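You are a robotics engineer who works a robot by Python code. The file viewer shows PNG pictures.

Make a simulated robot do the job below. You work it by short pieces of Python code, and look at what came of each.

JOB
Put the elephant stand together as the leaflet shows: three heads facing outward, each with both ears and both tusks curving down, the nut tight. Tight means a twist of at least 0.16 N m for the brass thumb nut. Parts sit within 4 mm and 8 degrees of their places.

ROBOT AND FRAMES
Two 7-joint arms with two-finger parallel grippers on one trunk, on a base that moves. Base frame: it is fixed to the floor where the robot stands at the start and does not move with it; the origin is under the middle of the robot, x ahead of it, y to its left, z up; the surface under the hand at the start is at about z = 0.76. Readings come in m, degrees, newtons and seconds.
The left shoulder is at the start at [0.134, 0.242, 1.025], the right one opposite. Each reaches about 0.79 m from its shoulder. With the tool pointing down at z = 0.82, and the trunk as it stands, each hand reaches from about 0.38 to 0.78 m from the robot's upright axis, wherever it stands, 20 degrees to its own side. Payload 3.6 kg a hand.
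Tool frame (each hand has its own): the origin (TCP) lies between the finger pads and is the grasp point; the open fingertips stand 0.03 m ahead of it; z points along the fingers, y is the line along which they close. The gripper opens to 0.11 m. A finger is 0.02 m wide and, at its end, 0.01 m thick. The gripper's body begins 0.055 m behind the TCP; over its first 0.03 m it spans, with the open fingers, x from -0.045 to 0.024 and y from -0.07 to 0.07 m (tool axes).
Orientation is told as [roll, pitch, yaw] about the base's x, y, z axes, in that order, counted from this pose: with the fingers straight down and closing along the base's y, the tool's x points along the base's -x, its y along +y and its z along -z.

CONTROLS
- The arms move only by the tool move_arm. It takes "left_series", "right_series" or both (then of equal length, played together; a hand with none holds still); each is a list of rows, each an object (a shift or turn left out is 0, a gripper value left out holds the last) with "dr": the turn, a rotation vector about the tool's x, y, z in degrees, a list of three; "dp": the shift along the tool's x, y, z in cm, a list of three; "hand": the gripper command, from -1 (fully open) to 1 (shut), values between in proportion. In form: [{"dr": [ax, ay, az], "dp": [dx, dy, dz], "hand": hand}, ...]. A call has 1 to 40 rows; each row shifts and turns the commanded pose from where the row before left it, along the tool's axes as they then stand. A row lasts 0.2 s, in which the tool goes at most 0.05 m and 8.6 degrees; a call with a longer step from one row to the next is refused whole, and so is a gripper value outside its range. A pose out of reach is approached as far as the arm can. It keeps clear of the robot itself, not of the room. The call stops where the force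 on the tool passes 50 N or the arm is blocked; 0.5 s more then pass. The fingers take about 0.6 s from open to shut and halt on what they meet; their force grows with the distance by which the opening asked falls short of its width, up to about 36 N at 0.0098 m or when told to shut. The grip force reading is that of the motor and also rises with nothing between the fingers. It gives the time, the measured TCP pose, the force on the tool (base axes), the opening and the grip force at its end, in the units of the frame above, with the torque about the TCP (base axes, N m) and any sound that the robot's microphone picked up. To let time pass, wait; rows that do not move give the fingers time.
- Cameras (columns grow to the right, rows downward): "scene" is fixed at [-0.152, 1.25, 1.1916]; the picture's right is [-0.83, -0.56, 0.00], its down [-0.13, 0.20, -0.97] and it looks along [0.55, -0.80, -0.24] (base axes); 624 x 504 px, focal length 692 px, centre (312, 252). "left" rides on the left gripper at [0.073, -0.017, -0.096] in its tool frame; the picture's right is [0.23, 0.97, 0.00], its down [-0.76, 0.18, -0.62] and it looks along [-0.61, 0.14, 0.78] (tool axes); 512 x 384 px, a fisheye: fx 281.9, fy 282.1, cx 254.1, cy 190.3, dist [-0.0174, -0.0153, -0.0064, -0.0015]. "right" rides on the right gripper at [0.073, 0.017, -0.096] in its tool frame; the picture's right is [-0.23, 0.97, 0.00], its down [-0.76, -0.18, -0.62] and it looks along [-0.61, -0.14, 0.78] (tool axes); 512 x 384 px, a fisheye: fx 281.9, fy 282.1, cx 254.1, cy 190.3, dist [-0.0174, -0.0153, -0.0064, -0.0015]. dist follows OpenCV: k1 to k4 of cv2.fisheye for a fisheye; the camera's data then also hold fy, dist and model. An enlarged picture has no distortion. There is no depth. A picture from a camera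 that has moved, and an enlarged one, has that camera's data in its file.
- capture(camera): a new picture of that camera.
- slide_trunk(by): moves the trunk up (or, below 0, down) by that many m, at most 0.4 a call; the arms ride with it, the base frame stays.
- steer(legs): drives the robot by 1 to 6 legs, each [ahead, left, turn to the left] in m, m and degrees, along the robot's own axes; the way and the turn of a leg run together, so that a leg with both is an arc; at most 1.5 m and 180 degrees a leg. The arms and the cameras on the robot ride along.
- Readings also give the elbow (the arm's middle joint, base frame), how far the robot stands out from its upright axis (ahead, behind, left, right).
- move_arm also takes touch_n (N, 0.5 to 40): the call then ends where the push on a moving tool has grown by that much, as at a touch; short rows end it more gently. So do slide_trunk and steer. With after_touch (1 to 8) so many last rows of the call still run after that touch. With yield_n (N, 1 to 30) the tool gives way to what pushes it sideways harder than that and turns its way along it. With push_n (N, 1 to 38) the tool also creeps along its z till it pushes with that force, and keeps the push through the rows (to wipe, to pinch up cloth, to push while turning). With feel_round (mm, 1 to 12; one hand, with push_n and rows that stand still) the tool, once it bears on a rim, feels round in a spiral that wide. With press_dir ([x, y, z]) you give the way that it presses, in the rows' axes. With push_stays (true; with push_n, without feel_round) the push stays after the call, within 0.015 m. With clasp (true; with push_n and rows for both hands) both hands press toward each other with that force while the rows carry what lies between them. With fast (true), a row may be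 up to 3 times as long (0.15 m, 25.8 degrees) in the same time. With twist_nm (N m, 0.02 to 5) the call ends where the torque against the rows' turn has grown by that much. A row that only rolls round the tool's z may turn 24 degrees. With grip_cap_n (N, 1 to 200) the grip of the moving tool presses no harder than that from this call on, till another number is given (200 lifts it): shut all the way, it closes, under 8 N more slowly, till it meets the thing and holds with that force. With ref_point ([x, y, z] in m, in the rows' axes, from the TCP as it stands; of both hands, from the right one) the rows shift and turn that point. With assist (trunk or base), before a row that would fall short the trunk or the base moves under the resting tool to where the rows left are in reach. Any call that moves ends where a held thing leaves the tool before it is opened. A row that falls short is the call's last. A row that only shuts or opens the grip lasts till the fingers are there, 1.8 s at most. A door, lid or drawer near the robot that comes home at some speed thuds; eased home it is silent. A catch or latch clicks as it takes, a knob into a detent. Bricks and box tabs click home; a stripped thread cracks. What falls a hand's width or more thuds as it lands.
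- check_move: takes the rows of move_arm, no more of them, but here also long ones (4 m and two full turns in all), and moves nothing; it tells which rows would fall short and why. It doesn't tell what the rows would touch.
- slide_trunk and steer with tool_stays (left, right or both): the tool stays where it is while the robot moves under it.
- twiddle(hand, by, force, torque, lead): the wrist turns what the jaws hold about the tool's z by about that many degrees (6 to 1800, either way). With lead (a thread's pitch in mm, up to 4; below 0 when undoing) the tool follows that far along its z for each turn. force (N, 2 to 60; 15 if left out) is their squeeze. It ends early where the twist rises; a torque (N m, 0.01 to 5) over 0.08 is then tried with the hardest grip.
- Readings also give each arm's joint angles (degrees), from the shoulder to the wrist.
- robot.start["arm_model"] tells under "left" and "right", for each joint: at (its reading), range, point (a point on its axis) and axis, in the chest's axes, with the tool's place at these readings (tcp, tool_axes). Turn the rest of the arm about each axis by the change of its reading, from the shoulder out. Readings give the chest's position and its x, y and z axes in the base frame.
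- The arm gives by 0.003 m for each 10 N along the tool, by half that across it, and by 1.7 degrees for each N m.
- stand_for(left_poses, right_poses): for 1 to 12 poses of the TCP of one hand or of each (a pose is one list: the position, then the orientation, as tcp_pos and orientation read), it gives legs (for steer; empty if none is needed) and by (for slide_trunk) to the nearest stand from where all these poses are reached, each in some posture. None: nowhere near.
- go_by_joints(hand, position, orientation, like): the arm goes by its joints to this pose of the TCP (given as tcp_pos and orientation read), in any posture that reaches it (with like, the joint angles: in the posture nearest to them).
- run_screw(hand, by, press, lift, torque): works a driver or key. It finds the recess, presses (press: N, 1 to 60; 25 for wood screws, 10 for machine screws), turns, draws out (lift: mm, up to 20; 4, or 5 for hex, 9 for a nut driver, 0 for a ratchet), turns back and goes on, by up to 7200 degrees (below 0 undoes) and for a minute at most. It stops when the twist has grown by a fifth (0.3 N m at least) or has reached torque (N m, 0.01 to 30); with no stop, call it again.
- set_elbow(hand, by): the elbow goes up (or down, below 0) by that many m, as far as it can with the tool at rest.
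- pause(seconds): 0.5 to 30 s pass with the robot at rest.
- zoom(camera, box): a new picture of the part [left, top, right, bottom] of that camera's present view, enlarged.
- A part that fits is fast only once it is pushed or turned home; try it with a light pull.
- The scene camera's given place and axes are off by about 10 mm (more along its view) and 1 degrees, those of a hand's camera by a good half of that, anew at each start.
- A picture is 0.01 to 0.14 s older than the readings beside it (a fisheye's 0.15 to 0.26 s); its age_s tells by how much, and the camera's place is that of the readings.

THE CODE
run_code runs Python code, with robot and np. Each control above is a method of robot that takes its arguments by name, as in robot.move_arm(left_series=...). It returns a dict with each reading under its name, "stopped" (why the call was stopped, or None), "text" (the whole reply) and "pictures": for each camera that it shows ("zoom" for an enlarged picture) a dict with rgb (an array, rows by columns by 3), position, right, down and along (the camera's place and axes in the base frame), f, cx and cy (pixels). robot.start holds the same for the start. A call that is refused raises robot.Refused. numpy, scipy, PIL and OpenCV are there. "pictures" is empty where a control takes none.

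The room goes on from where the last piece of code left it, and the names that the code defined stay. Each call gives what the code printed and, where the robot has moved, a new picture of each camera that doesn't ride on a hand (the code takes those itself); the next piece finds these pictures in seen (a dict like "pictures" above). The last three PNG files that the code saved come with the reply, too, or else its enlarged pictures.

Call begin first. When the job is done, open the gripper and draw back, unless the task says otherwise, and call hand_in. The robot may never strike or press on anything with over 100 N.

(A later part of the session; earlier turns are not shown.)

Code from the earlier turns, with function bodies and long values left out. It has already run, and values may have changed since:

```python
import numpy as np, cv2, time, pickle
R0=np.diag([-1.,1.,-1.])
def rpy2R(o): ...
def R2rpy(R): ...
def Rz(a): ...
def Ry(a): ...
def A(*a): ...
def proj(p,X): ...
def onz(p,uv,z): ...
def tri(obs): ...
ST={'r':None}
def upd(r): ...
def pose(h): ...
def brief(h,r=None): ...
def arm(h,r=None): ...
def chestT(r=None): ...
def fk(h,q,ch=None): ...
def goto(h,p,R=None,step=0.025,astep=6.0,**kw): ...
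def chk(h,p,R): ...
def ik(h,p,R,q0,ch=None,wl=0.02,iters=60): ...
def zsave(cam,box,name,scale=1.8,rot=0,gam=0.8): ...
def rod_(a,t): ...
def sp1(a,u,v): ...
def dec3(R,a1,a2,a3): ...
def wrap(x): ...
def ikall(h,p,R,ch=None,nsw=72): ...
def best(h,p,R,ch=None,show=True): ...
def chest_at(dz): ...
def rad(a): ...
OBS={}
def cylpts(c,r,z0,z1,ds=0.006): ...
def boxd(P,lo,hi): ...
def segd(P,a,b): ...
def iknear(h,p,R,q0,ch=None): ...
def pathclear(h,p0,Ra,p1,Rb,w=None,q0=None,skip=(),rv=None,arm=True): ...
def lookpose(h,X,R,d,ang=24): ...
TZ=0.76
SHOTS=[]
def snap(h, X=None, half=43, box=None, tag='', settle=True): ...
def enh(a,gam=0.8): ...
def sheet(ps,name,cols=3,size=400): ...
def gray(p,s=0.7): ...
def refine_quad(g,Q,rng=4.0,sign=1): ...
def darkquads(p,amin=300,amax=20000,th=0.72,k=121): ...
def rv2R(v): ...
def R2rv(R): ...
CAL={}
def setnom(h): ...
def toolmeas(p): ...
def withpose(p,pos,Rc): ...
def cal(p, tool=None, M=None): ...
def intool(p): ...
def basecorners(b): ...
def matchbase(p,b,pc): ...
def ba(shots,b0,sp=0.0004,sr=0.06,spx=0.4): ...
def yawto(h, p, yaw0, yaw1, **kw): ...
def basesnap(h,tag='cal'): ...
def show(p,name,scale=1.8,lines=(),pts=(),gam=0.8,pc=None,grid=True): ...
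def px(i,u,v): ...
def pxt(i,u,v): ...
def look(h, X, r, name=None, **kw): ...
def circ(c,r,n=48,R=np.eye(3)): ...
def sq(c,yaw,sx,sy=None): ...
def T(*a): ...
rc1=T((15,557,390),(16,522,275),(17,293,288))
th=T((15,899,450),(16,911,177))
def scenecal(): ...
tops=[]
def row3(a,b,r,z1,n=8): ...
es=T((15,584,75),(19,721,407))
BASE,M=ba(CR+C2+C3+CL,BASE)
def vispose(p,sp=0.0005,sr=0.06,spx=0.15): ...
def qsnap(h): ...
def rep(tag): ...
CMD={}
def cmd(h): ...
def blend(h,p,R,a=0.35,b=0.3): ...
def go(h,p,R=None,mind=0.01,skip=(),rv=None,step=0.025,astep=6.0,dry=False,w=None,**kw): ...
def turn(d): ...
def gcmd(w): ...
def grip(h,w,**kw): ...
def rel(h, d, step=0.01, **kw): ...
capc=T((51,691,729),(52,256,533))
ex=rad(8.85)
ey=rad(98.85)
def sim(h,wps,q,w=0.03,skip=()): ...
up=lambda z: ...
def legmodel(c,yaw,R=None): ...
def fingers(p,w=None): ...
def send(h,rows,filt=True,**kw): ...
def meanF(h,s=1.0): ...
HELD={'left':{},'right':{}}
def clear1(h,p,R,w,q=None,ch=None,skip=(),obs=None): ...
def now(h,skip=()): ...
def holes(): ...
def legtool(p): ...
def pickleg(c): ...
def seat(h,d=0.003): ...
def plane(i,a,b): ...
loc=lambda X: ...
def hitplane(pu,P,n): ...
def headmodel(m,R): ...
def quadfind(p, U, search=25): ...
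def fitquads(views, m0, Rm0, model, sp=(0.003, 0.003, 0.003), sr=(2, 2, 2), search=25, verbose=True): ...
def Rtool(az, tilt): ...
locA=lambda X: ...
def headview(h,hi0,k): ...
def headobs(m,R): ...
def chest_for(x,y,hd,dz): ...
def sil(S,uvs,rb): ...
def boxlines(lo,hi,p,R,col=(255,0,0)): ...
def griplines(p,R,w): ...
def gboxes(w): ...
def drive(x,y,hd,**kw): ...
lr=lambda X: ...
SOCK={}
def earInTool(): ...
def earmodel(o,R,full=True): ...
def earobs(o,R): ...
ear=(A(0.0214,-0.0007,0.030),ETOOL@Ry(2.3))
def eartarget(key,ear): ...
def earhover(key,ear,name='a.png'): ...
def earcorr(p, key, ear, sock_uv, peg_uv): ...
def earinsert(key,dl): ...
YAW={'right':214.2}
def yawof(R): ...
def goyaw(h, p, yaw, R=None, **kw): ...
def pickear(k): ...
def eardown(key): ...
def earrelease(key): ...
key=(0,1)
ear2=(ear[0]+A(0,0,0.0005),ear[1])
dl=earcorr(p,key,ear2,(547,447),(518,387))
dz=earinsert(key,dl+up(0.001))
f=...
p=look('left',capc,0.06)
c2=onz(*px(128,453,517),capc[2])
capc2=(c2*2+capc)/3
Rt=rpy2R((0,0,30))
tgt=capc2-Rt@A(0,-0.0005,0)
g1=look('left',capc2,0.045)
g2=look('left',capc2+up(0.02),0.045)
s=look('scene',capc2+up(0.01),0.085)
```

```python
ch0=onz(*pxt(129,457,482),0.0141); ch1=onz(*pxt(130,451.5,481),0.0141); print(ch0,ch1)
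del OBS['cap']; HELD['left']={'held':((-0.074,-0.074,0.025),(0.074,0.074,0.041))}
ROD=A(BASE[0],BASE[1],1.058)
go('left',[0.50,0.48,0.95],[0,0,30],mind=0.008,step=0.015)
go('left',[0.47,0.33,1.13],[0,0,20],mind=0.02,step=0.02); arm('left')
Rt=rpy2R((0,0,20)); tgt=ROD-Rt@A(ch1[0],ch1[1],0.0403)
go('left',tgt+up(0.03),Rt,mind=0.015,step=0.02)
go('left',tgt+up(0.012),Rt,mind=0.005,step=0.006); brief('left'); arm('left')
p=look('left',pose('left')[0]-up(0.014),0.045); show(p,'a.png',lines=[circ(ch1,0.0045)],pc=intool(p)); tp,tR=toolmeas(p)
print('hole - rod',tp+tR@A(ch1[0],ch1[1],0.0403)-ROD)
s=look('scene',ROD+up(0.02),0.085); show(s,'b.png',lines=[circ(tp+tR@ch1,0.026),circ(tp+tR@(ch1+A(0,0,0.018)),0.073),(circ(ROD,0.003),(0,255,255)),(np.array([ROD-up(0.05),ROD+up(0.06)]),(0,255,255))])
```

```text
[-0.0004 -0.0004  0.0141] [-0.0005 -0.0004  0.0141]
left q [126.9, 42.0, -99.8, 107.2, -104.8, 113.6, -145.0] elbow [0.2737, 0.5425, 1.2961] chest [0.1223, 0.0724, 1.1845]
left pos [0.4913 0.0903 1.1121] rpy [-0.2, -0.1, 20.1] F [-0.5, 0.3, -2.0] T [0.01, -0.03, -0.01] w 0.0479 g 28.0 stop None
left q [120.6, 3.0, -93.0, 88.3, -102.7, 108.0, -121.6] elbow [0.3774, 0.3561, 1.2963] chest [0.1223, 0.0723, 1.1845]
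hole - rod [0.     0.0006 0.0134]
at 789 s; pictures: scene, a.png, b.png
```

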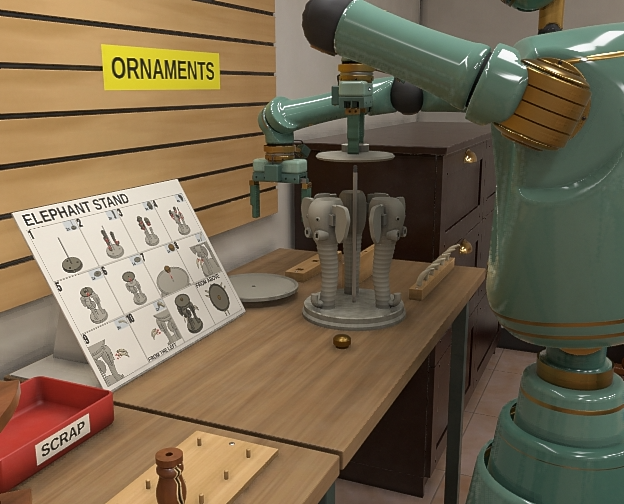

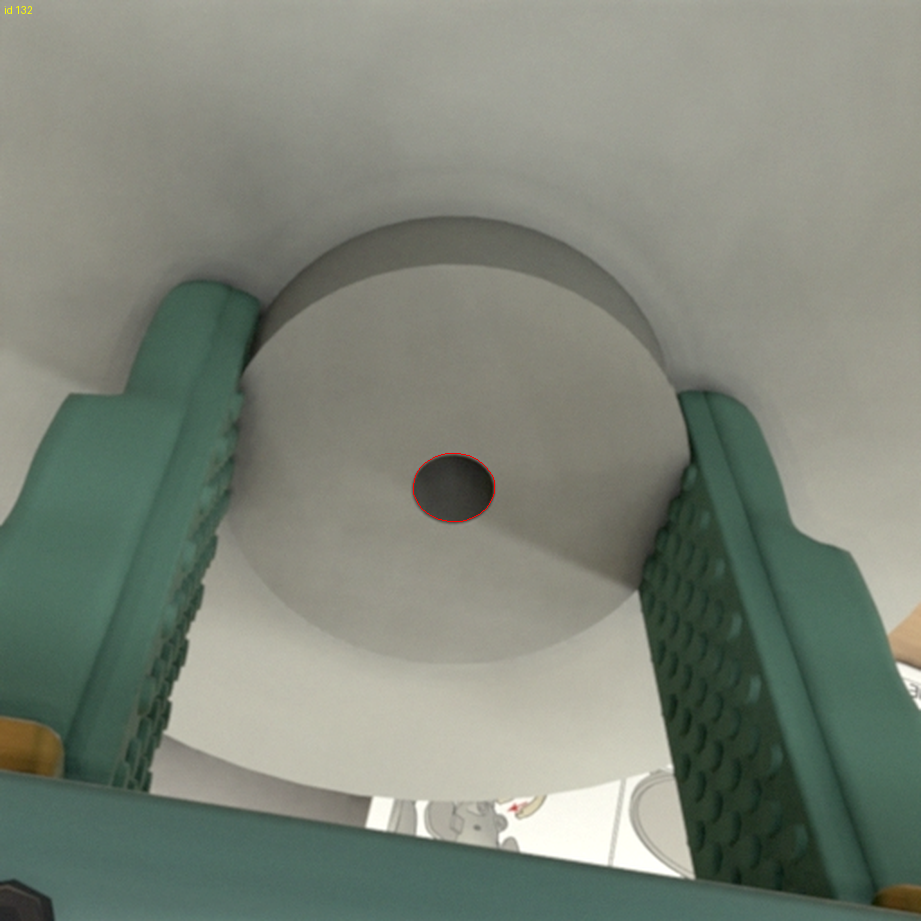

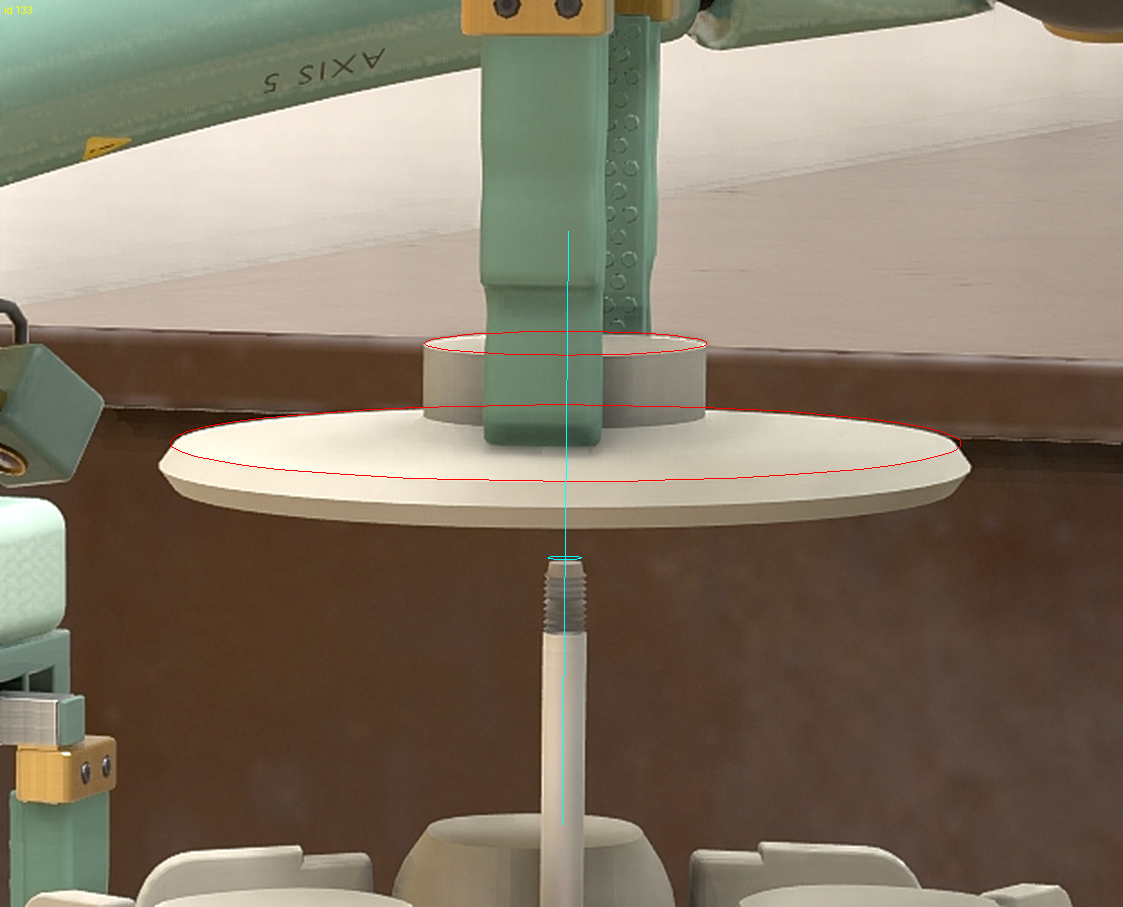

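```python
r=rel('left',A(0,-0.0004,-0.03),step=0.002,touch_n=4); brief('left'); print(meanF('left',0.5))
if not r['stopped']:
    r=rel('left',up(-0.047),step=0.003,touch_n=5); brief('left'); print(meanF('left',0.5))
print('cap bottom z',pose('left')[0][2]-0.0403)
p=look('left',pose('left')[0]-up(0.014),0.045); show(p,'a.png')
s=look('scene',ROD-up(0.04),0.1); show(s,'b.png')
```

```text
touch: stopped in row 17 (left hand
left pos [0.4907 0.0901 1.0859] rpy [-0.2, 0.0, 20.1] F [-1.3, -2.9, -1.0] T [-0.12, 0.0, 0.0] w 0.0479 g 28.0 stop stopped in row 17 (left hand): the force on the tool changed by as much as was asked; the commanded pose now lies on the row's line, as far along as the tool got
[-1.   -2.13 -1.75]
cap bottom z 1.0455
at 794 s; pictures: scene, a.png, b.png
```

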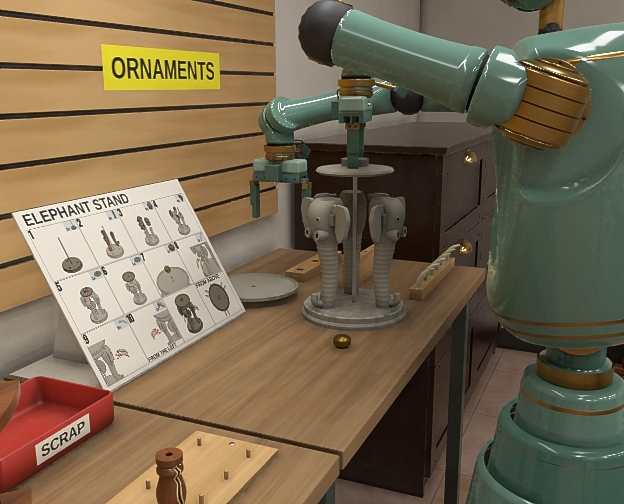

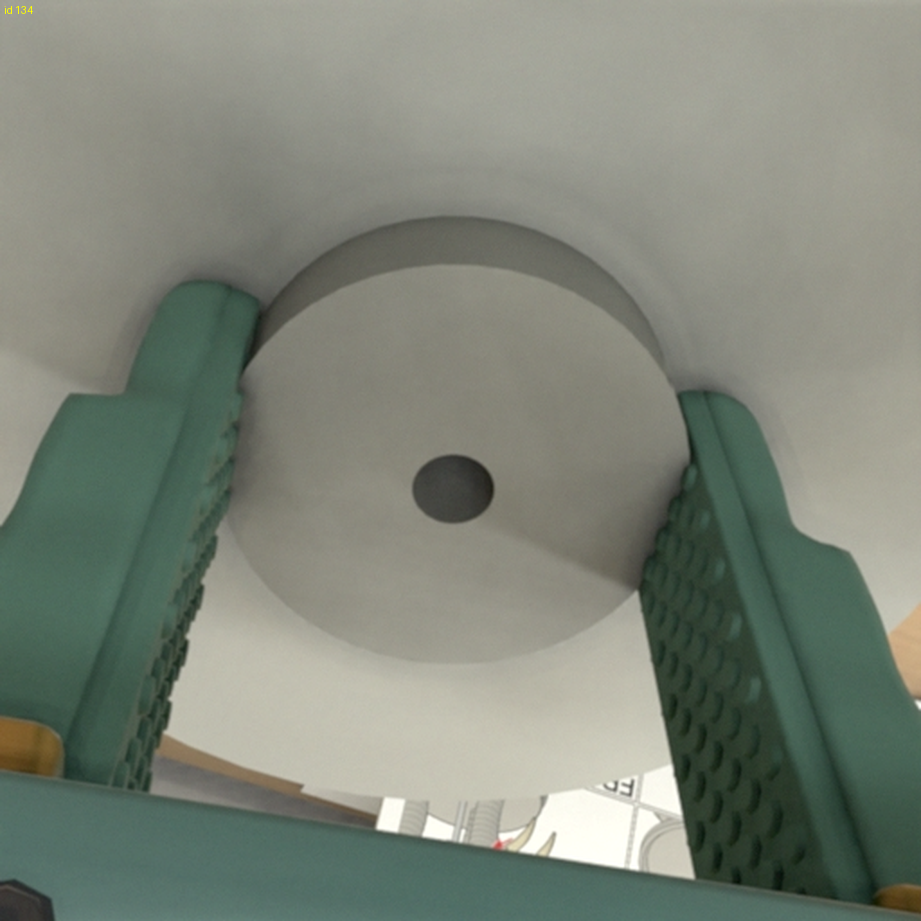

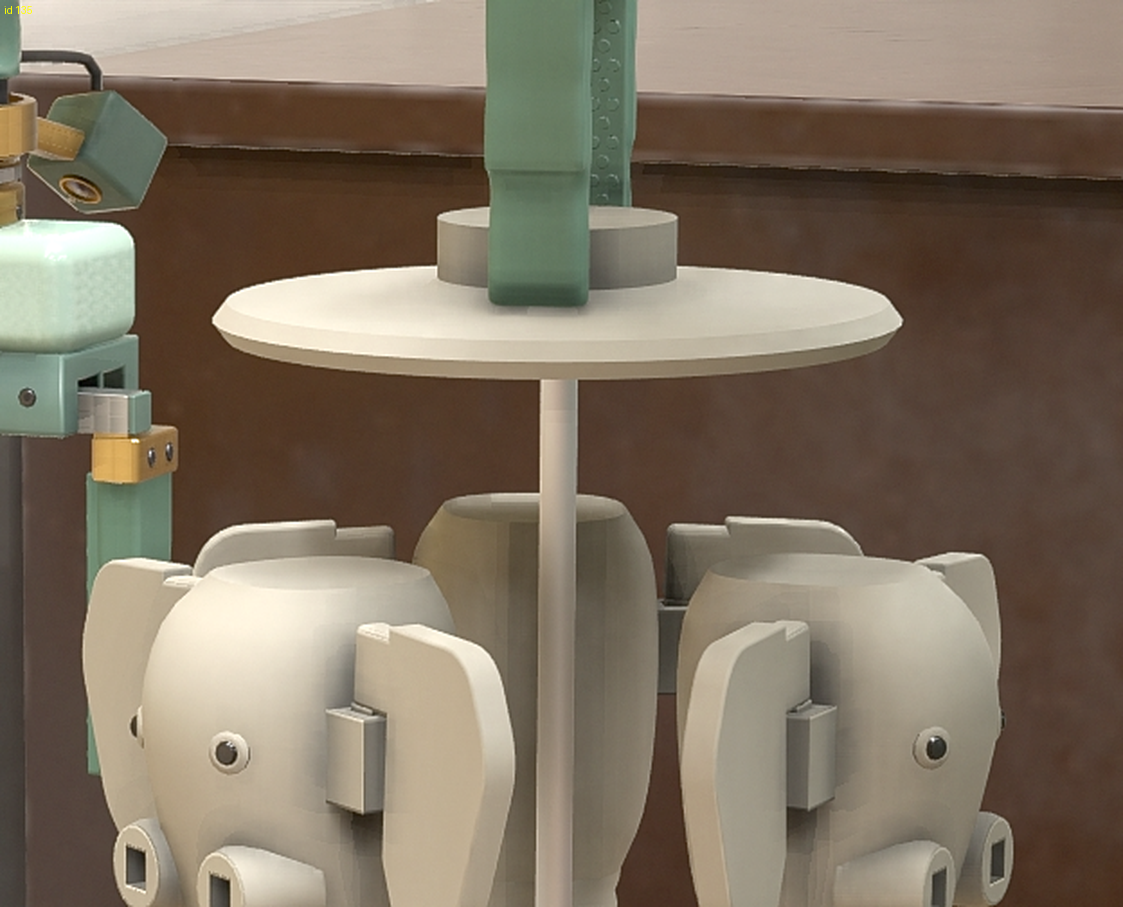

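```python
def slide_down(h,zend,F0,step=0.007,touch=4,maxit=20,zoff=0.0):
    for it in range(maxit):
        f=meanF(h,0.6)-F0; z=pose(h)[0][2]; print('z %.4f'%(z-zoff),'F',f)
        if z<zend+0.004 and f[2]>1.2: return True
        if f[2]>3: print('blocked'); return False
        c=np.clip(f[:2]*0.00028,-0.001,0.001)*(np.linalg.norm(f[:2])>0.5)
        if np.linalg.norm(f[:2])>1.5: rel(h,A(c[0],c[1],0),step=0.001,filt=False); continue
        rel(h,A(c[0],c[1],-min(step,max(z-zend,0)+0.0012)),step=0.0015,touch_n=touch,filt=False)
    return False
print(slide_down('left',0.997+0.0403,A(0,0,-1.94),zoff=0.0403))
p=look('left',pose('left')[0]-up(0.014),0.045); show(p,'a.png')
s=look('scene',ROD-up(0.05),0.1); show(s,'b.png')
```

```text
z 1.0455 F [-1.32 -1.79 -0.22]
z 1.0453 F [0.33 0.09 0.17]
z 1.0362 F [-0.12  0.15 -0.47]
touch: stopped in row 5 (left hand)
z 1.0332 F [-0.94 -0.79 -0.72]
z 1.0281 F [0.31 0.06 0.01]
z 1.0188 F [-0.51 -0.66 -0.24]
z 1.0132 F [-0.03 -0.07 -0.23]
z 1.0060 F [ 0.62 -2.41  0.45]
z 1.0058 F [ 0.23 -0.07 -0.47]
z 0.9982 F [-0.32  0.37 -0.15]
z 0.9969 F [0.4 0.6 2.6]
True
at 815 s; pictures: scene, a.png, b.png
```

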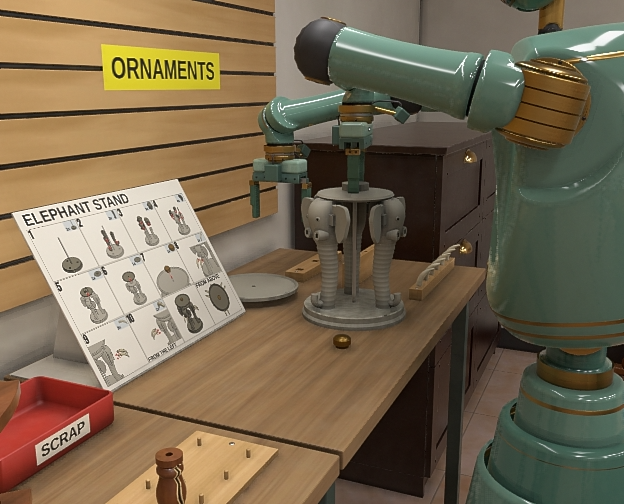

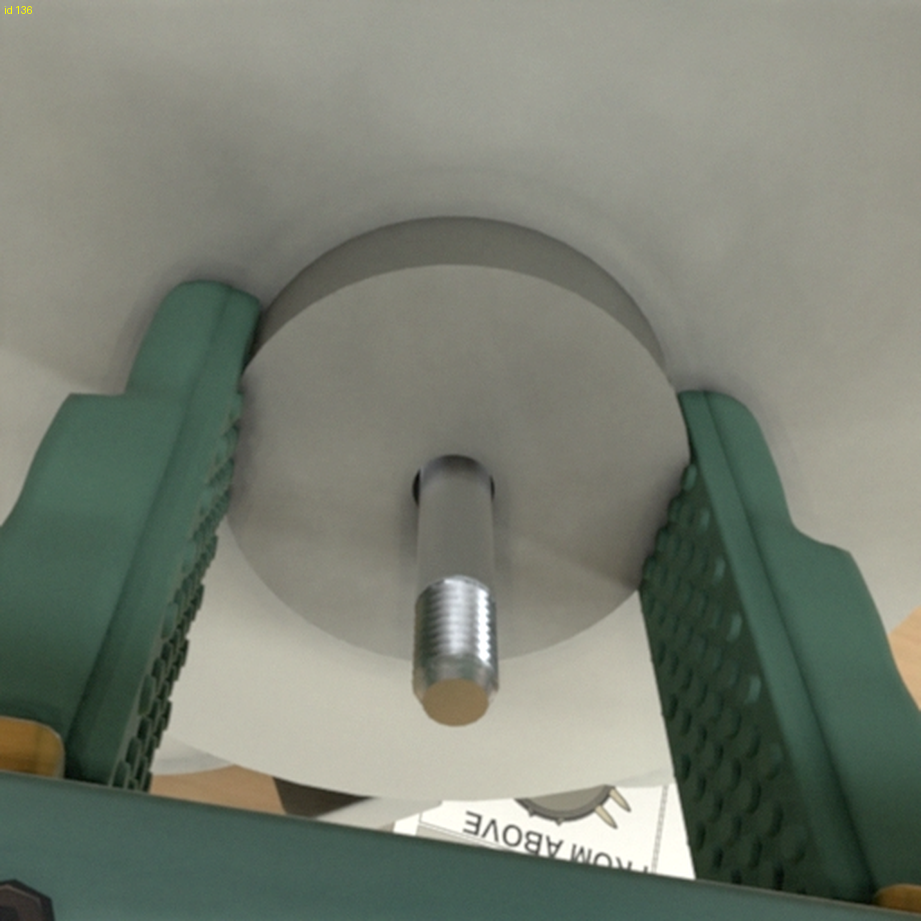

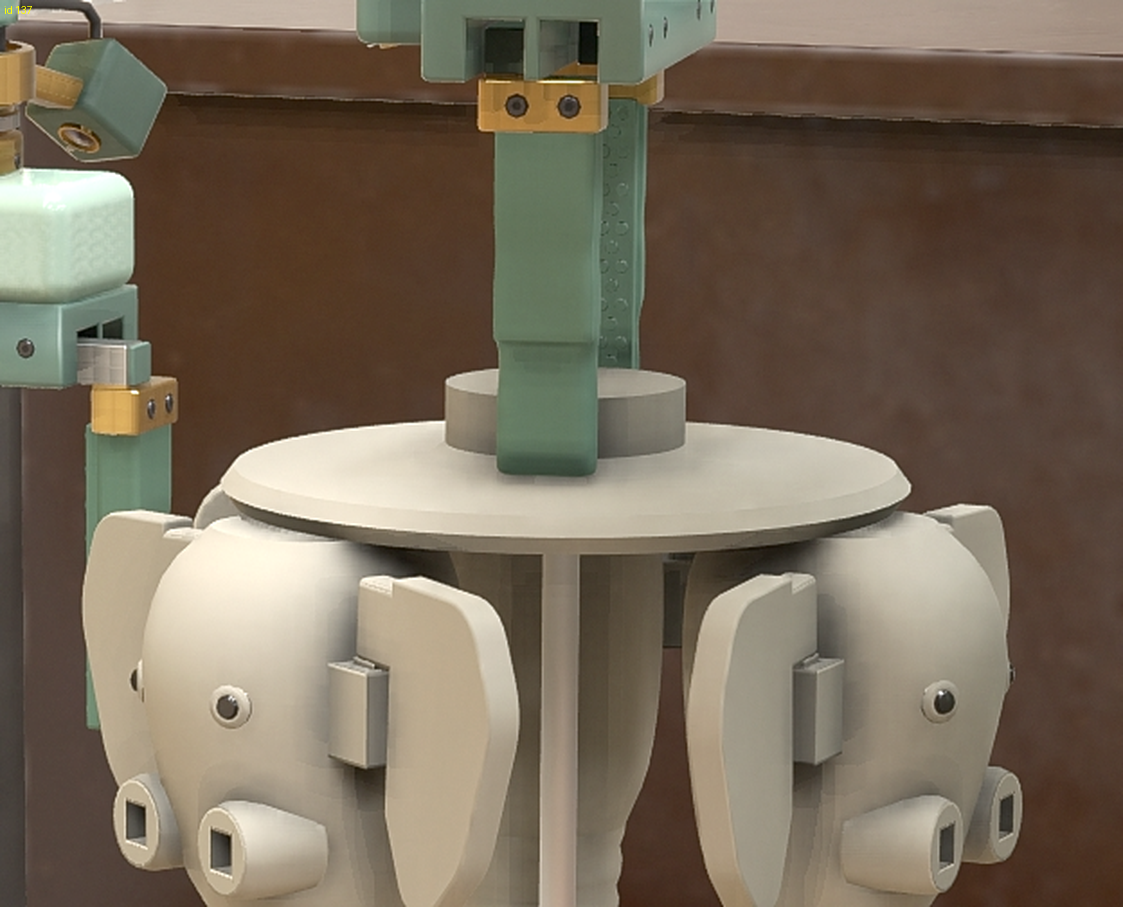

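```python
grip('left',0.07); HELD['left']={}
rel('left',up(0.075),step=0.012)
OBS['capS']=np.vstack([cylpts(BASE[:2],0.075,0.997,1.006,0.008),cylpts(BASE[:2],0.026,1.006,1.023,0.008)])
go('left',[0.42,0.40,1.17],[0,0,60],mind=0.015)
TC=T((15,899,450),(16,911,177),(126,483,514),(127,559,435)); 
OBS['tray']=cylpts(TC,0.096,0.776,0.786,0.008)
OBS['ears']=np.array([A(es[0],es[1],0)+ex*x+ey*y+up(z) for x in (-0.007,0.008) for y in np.arange(-0.3,0.0101,0.005) for z in (0.77,0.785,0.8,0.81,0.825)])
OBS['legs']=np.array([A(rc1[0],rc1[1],0.781)+ex*x+ey*y for x in np.linspace(0,0.048,7) for y in np.arange(-0.24,0.001,0.008)])
lc=onz(*px(126,696,744),0.76); lb=onz(*px(126,216,820),0.76); print('leaflet corners',lc,lb,'gap',min(np.linalg.norm((lc+(lb-lc)*s-TC)[:2]) for s in np.linspace(0,1,50))-0.096)
OBS['easel']=np.array([(lc+(lb-lc)*s)*(1-t)+tops[1]*t for s in np.linspace(0,1,20) for t in np.linspace(0,1,25)])
def Rside(az,dip,flip):
    # tool z towards azimuth az, dipping by dip; closing axis in the vertical plane; camera to the left (flip=1) or right (-1) of the way
    z=Rz(az)@A(np.cos(np.radians(dip)),0,-np.sin(np.radians(dip))); x=rad(az+90)*flip; return np.stack([x,np.cross(z,x),z],1)
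for az in (60,70,80,95):
    for flip in (1,-1):
        R=Rside(az,27,flip); tip=A(TC[0],TC[1],0.783)-rad(az)*0.08; P=tip-R[:,2]*0.031
        print(az,flip,P,'cam',P+R@CAL['right'][0],clear1('right',P,R,0.025,skip=('tray',))); best('right',P,R)
```

```text
[0.741  0.0953 0.7795] err mm [0.3 1.2 1.2 0.3]
leaflet corners [0.6753 0.2117 0.76  ] [0.866  0.2418 0.76  ] gap 0.029255865132837566
60 1 [0.6872 0.0021 0.7971] cam [ 0.5792 -0.0247  0.8655] (-0.0164, 'ears', 'wrist2')
   S+W+ [  69   43 -100   76   24   12  129] m 43 el [ 0.44 -0.31  1.05]
   S+W- [ 37  35 -43  76 104 -33  40] m 58 el [ 0.36 -0.29  0.96]
60 -1 [0.6872 0.0021 0.7971] cam [ 0.7061 -0.1252  0.8193] (-0.0164, 'ears', 'wrist2')
   S+W+ [ 56  43 -80  76 -38  13   0] m 66 el [ 0.41 -0.31  1.02]
   S+W- [  28   22  -19   76   91  -51 -137] m 35 el [ 0.33 -0.24  0.92]
70 1 [ 0.7042 -0.0058  0.7971] cam [ 0.6025 -0.051   0.8655] (-0.0159, 'ears', 'cam')
   S+W+ [  75   38 -111   61    7   33  137] m 35 el [ 0.46 -0.28  1.07]
   S+W- [ 39  26 -28  61 112 -58  28] m 49 el [ 0.38 -0.25  0.95]
70 -1 [ 0.7042 -0.0058  0.7971] cam [ 0.7449 -0.1278  0.8193] (-0.007, 'ears', 'wrist2')
   S+W+ [ 62  39 -85  61 -29  34 -21] m 59 el [ 0.43 -0.29  1.03]
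   S+W- [  35    9    4   61   91  -81 -147] m 25 el [ 0.36 -0.18  0.92]
80 1 [ 0.7223 -0.0107  0.7971] cam [ 0.63   -0.0728  0.8655] (-0.0071, 'legs', 'body')
   S+W+ [  74   29 -111   38   -9   59  137] m 35 el [ 0.47 -0.23  1.05]
   S+W- [ 51  21 -29  38 124 -76  17] m 36 el [ 0.42 -0.22  0.98]
80 -1 [ 0.7223 -0.0107  0.7971] cam [ 0.7836 -0.1238  0.8193] (-0.0071, 'legs', 'body')
   S+W+ [ 55  26 -50  39 -76  68 -26] m 37 el [ 0.43 -0.23  1.  ]
   S+W- [  49    7   14   39   89  -95 -158] m 14 el [ 0.42 -0.16  0.97]
95 1 [ 0.7503 -0.0119  0.7971] cam [ 0.6773 -0.0958  0.8655] (-0.0058, 'legs', 'body')
95 -1 [ 0.7503 -0.0119  0.7971] cam [ 0.8389 -0.1053  0.8193] (-0.0058, 'legs', 'body')
at 822 s; pictures: scene
```

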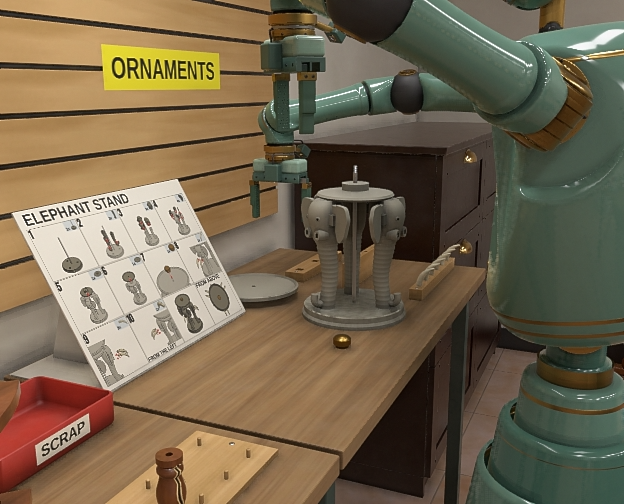

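```python
s=look('scene',TC+rad(190)*0.085,0.035); 
L=[circ(A(TC[0],TC[1],z),r,200) for r,z in [(0.096,0.783),(0.096,0.776),(0.092,0.785)]]
show(s,'a.png',gam=0.5,lines=L)
s=look('scene',TC+rad(140)*0.08,0.06); show(s,'b.png',gam=0.45)
arm('right'); brief('right')
```

```text
right q [102.2, 17.4, -108.7, 54.1, 131.1, -93.0, -25.6] elbow [0.5018, -0.1671, 1.1923] chest [0.1217, 0.0705, 1.185]
right pos [0.7196 0.0198 0.9479] rpy [-0.2, -0.1, 99.7] F [0.2, 0.6, -0.2] T [0.0, 0.01, 0.02] w 0.1096 g 0.0 stop None
at 823 s; pictures: scene, a.png, b.png
```

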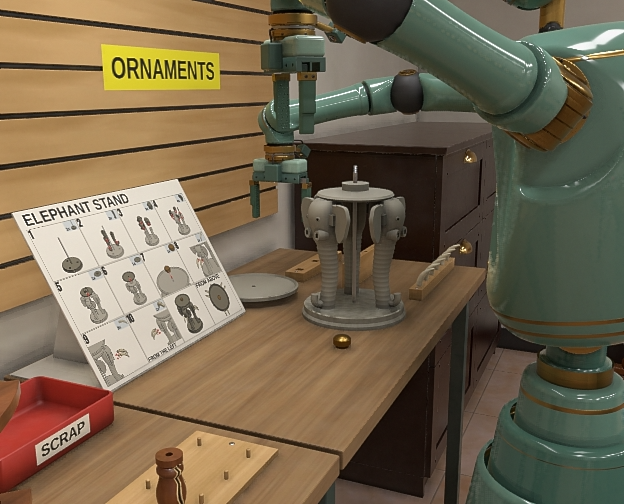

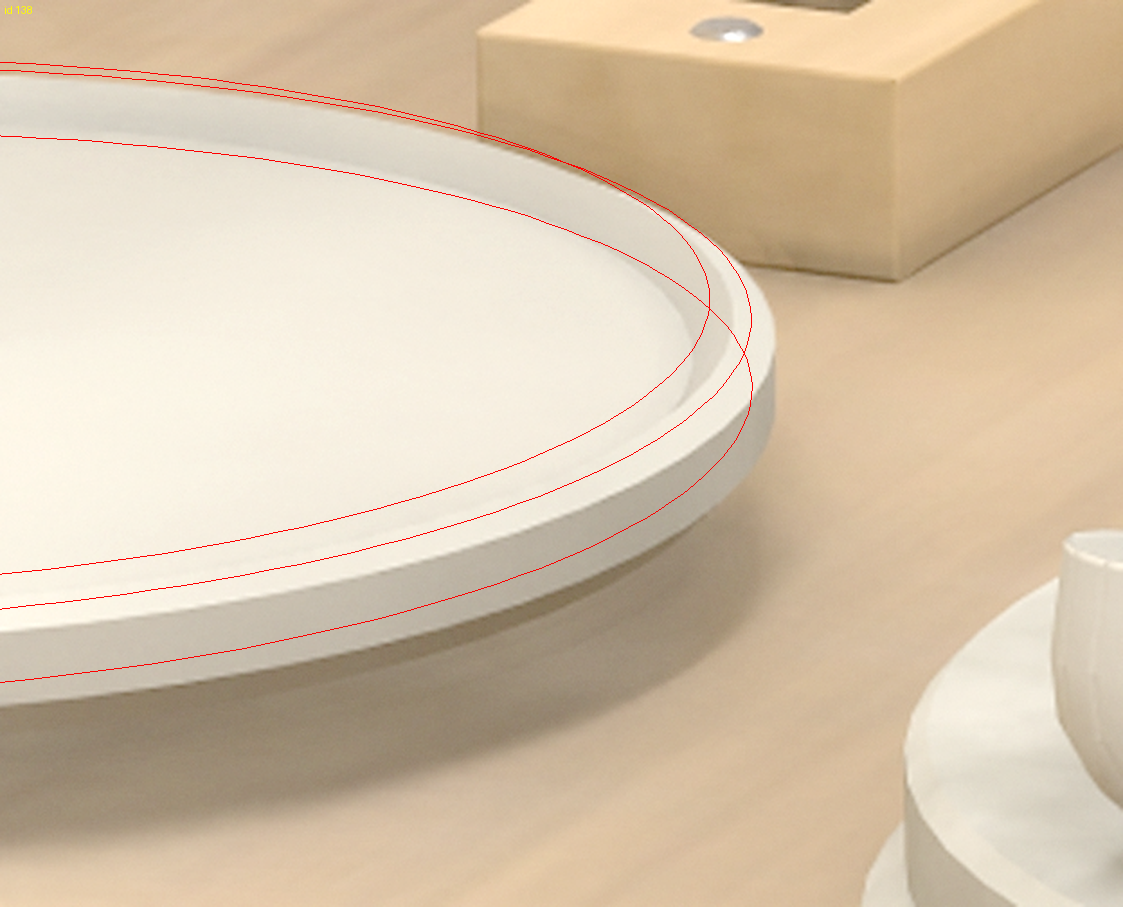

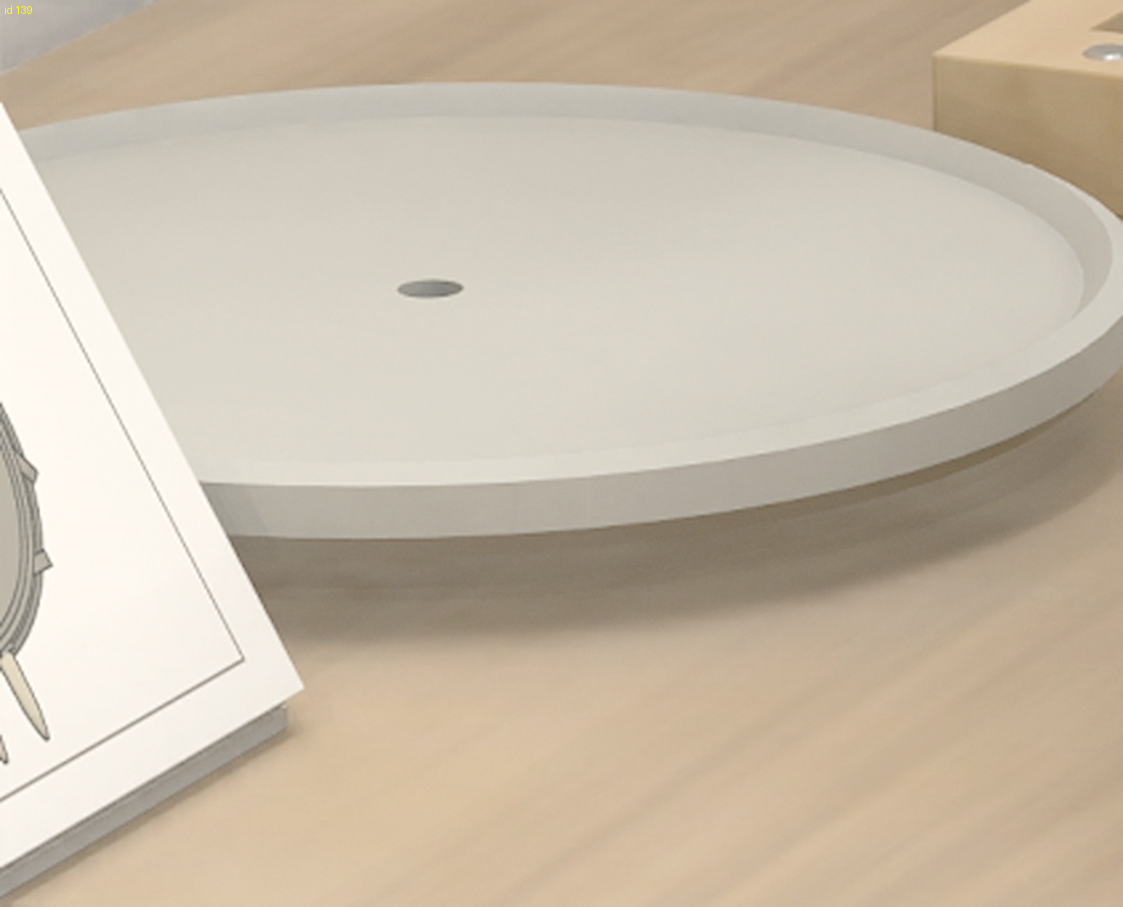

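```python
def flipwrist(h,p,yaw,branch,R=None):
    R=Rz(yaw)@R0 if R is None else R; q0=np.array(ST['r'][h+'_joint angles'])
    sol=[s for s in ikall(h,np.asarray(p,float),R) if s[0][1]<90 and np.sign(s[0][5])==branch and s[1]>10]
    q=min(sol,key=lambda s:np.linalg.norm(s[0][:4]-q0[:4]))[0]; print('like',np.round(q))
    for s in np.linspace(0,1,9):
        qq=q0+(q-q0)*s; t,Rt,_,_=fk(h,qq); c=clear1(h,t,Rt,ST['r'][h+'_gripper_width'],qq); assert c[0]>0.03,(s,t,c)
    r=upd(robot.go_by_joints(hand=h,position=[float(x) for x in p],orientation=[float(x) for x in R2rpy(R)],like=[float(x) for x in q])); CMD[h]=(np.asarray(p,float),R); YAW[h]=yaw; brief(h); arm(h)
grip('right',0.03)
goyaw('right',[0.58,-0.18,1.14],110,mind=0.02); arm('right')
flipwrist('right',[0.58,-0.18,1.14],150,1)
q=np.array(ST['r']['right_joint angles'])
def sidepose(az,dip,rtip,ztip,flip=-1):
    R=Rside(az,dip,flip); tip=A(TC[0],TC[1],ztip)-rad(az)*rtip; return tip-R[:,2]*0.031,R
sim('right',[pose('right'),(A(0.68,-0.08,0.95),Rside(72,70,-1)),sidepose(72,33,0.12,0.84),sidepose(72,33,0.115,0.80),sidepose(72,33,0.08,0.783)],q,w=0.025,skip=('tray',))
```

```text
right q [138.1, 61.1, -112.7, 104.0, 151.8, -120.7, -16.2] elbow [0.3822, -0.3888, 1.2823] chest [0.1238, 0.0714, 1.1828]
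like [ 135.   62. -108.  104. -114.  123.   40.]
right pos [ 0.5805 -0.1804  1.1406] rpy [0.0, -0.2, 149.8] F [-0.5, 0.4, -0.8] T [-0.02, 0.02, 0.0] w 0.0296 g 0.1 stop None
right q [132.5, 61.7, -106.6, 103.4, -114.5, 123.7, 39.7] elbow [0.3854, -0.388, 1.2722] chest [0.1216, 0.0709, 1.1855]
[ 0.68 -0.08  0.95] [-20.   0. 162.] clr 0.111 ('ears', 'f+') True [  95   51  -95   87 -104   76   43] [ 0.45 -0.34  1.17]
[ 0.6958 -0.0436  0.8569] [-57.   0. 162.] clr 0.041 ('legs', 'f+') True [ 60  49 -71  76 -67  41   9] [ 0.41 -0.34  1.05]
[ 0.6974 -0.0388  0.8169] [-57.   0. 162.] clr 0.009 ('legs', 'f+') True [ 56  44 -69  68 -65  42   1] [ 0.41 -0.32  1.03]
[ 0.7082 -0.0055  0.7999] [-57.   0. 162.] clr 0.001 ('legs', 'body') True [ 58  38 -71  61 -64  41   0] [ 0.43 -0.28  1.02]
at 835 s; pictures: scene
```

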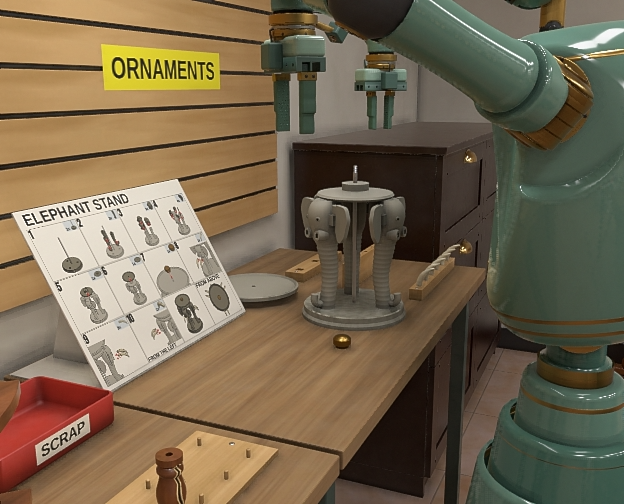

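```python
z=Rz(72)@A(np.cos(np.radians(20)),0,-np.sin(np.radians(20))); x=np.cross(rad(162),z); x=x*np.sign(-x[2]); Rl=np.stack([x,np.cross(z,x),z],1)
Pl=A(0.655,-0.135,0.803)-Rl@CAL['right'][0]; print(Pl,clear1('right',Pl,Rl,0.03)); best('right',Pl,Rl)
go('right',A(0.68,-0.08,0.97),Rside(72,65,-1),mind=0.02); arm('right')
go('right',Pl+up(0.08),Rl,mind=0.015); arm('right')
go('right',Pl,Rl,mind=0.005,step=0.01,touch_n=5); arm('right'); now('right')
p=look('right',A(TC[0],TC[1],0.775),0.13); show(p,'a.png',gam=0.6)
p=look('right',A(TC[0],TC[1],0.775)+rad(-15)*0.07,0.05); show(p,'b.png',gam=0.6)
```

```text
[ 0.7171 -0.0278  0.8441] (0.0021, 'legs', 'cam')
   S+W+ [ 49  38 -51  61 -62  52  76] m 59 el [ 0.4 -0.3  1. ]
   S+W- [ 39  24 -15  61 116 -72 -62] m 47 el [ 0.38 -0.24  0.95]
right q [95.6, 53.6, -93.2, 89.5, -100.7, 72.7, 42.2] elbow [0.4415, -0.349, 1.1744] chest [0.1219, 0.0712, 1.1855]
right q [63.6, 49.4, -69.7, 75.4, -47.4, 41.1, 86.0] elbow [0.4161, -0.336, 1.0567] chest [0.1229, 0.0721, 1.1838]
Traceback (most recent call last):
  File "code97", line 6, in <module>
    go('right',Pl,Rl,mind=0.005,step=0.01,touch_n=5); arm('right'); now('right')
    ~~^^^^^^^^^^^^^^^^^^^^^^^^^^^^^^^^^^^^^^^^^^^^^^
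RuntimeError: clearance (0.0021, 'legs', 'cam', np.float64(1.0))
at 842 s; pictures: scene
```

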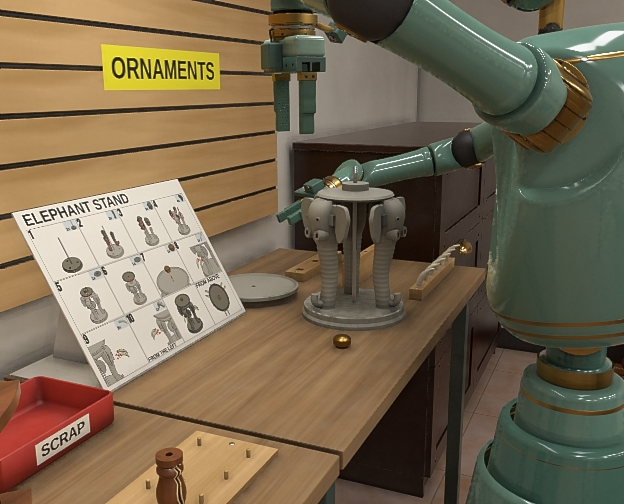

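```python
Pl=Pl+A(-0.008,0,0.001)
go('right',Pl,Rl,mind=0.004,step=0.01,touch_n=5); arm('right'); now('right')
p=look('right',A(TC[0],TC[1],0.775),0.13); show(p,'a.png',gam=0.6)
p=look('right',A(TC[0],TC[1],0.775)+rad(150)*0.075,0.045); show(p,'b.png',gam=0.6)
```

```text
Traceback (most recent call last):
  File "code98", line 3, in <module>
    go('right',Pl,Rl,mind=0.004,step=0.01,touch_n=5); arm('right'); now('right')
    ~~^^^^^^^^^^^^^^^^^^^^^^^^^^^^^^^^^^^^^^^^^^^^^^
RuntimeError: clearance (0.0028, 'ears', 'cam', np.float64(1.0))
at 842 s; pictures: scene
```

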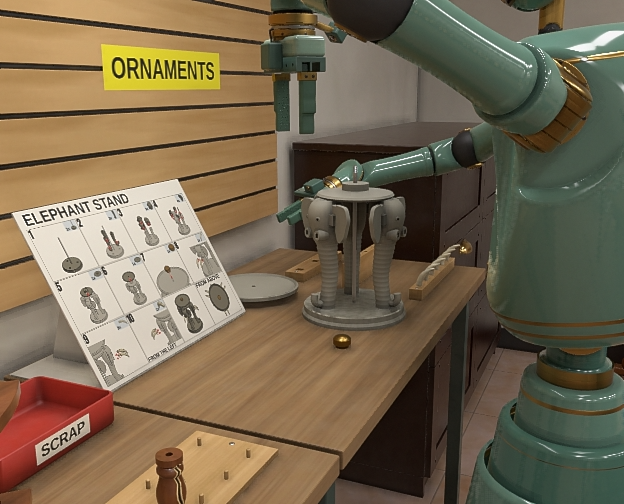

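```python
lo,hi=(0.060,0.000,-0.128),(0.103,0.040,-0.086)
ims=[]
for sid,hid in [(71,70),(97,96)]:
    tp,tR=toolmeas(SHOTS[hid]); im=show(SHOTS[sid],None,lines=boxlines(lo,hi,tp,tR)+boxlines((0.03,-0.005,-0.14),(0.085,0.028,-0.105),tp,tR,(0,255,0)))
    u,v=proj(cal(SHOTS[sid]),tp+tR@A(0.06,0.01,-0.11))*1.8; ims.append(im.crop((u-220,v-160,u+220,v+160)))
sheet(ims,'a.png',cols=2,size=600)
```

```text
at 842 s; pictures: a.png
```

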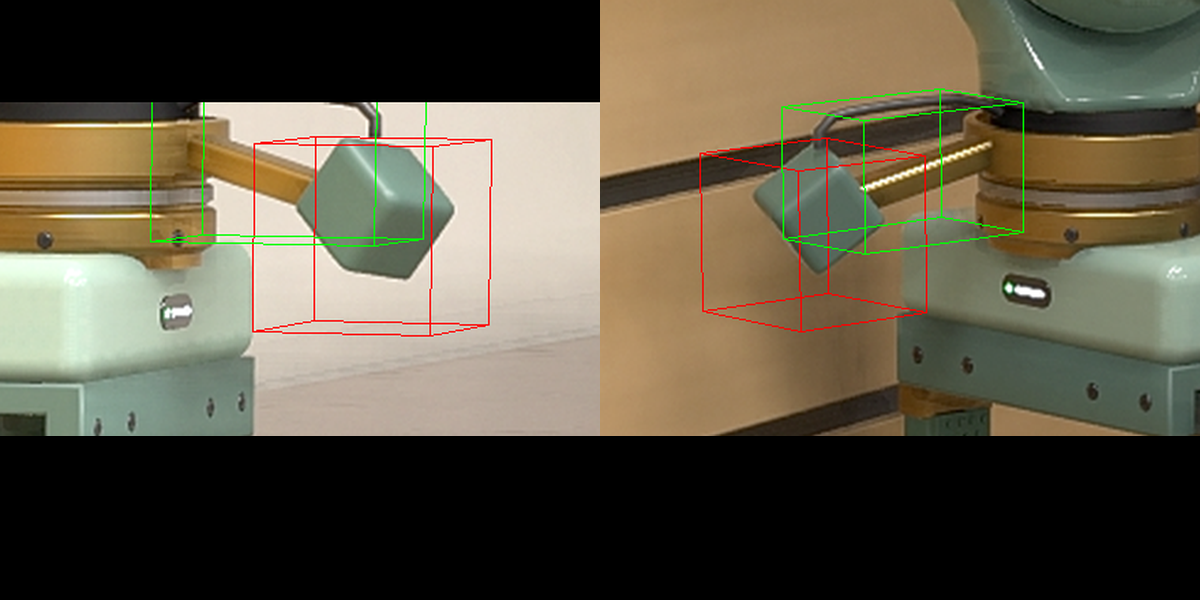

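```python
def gboxes(w,h='right'):
    b={'f+':((-0.0105,w/2,0.0),(0.0105,w/2+0.0105,0.031)),'f-':((-0.0105,-w/2-0.0105,0.0),(0.0105,-w/2,0.031)),
       'F+':((-0.012,w/2,-0.066),(0.012,w/2+0.016,0.0)),'F-':((-0.012,-w/2-0.016,-0.066),(0.012,-w/2,0.0)),
       'body':((-0.025,-0.057,-0.106),(0.025,0.057,-0.054)),'bump':((-0.046,-0.018,-0.10),(-0.02,0.018,-0.054))}
    if h=='right': b.update(cam=((0.060,0.0,-0.13),(0.104,0.041,-0.092)),brk=((0.03,-0.005,-0.143),(0.09,0.028,-0.105)))
    else: b.update(cam=((0.055,-0.041,-0.13),(0.104,0.002,-0.088)),brk=((0.03,-0.028,-0.143),(0.09,0.005,-0.105)))
    return b
def clear1(h,p,R,w,q=None,ch=None,skip=(),obs=None):
    res=(9,'','')
    obs=obs or OBS
    bx=gboxes(w,h); bx.update(HELD[h]); bx={k:v for k,v in bx.items() if k not in skip}
    if q is not None: _,_,pts,axs=fk(h,q,ch)
    for nm,P in obs.items():
        if nm in skip: continue
        Q=(P-p)@R
        ds={k:boxd(Q,*b).min() for k,b in bx.items()}
        ds['wrist']=segd(Q,A(0,0,-0.135),A(0,0,-0.17)).min()-0.040
        if q is None: ds['wrist2']=np.linalg.norm(Q-A(0,0,-0.19),axis=1).min()-0.072
        else:
            a6=axs[5]*np.sign(axs[5]@(-R[:,2]))
            ds['wrist2']=min(np.linalg.norm(Q-A(0,0,-0.19),axis=1).min()-0.056,segd(P,pts[5]-0.025*a6,pts[5]+0.025*a6).min()-0.046)
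            ds['fore']=min(segd(P,pts[3],pts[4]).min(),segd(P,pts[4],pts[5]).min())-0.048; ds['upper']=segd(P,pts[1],pts[3]).min()-0.06
        k=min(ds,key=ds.get)
        if ds[k]<res[0]: res=(round(float(ds[k]),4),nm,k)
    if 'table' not in skip:
        for k,(lo,hi) in bx.items():
            zmin=p[2]+np.minimum(R[2]*lo,R[2]*hi).sum()-TZ
            if zmin<res[0]: res=(round(float(zmin),4),'table',k)
    return res
Pl=Pl+A(0.012,0,0.002)
go('right',Pl,Rl,mind=0.005,step=0.01,touch_n=5); arm('right'); now('right')
p=look('right',A(TC[0],TC[1],0.775),0.13); show(p,'a.png',gam=0.6)
p=look('right',A(TC[0],TC[1],0.775)+rad(175)*0.075,0.045); show(p,'b.png',gam=0.6)
```

```text
right q [56.5, 41.2, -66.0, 60.9, -44.9, 46.9, 70.7] elbow [0.4177, -0.3026, 1.0187] chest [0.1229, 0.0721, 1.1838]
clearance now (0.0205, 'table', 'cam')
at 847 s; pictures: scene, a.png, b.png
```

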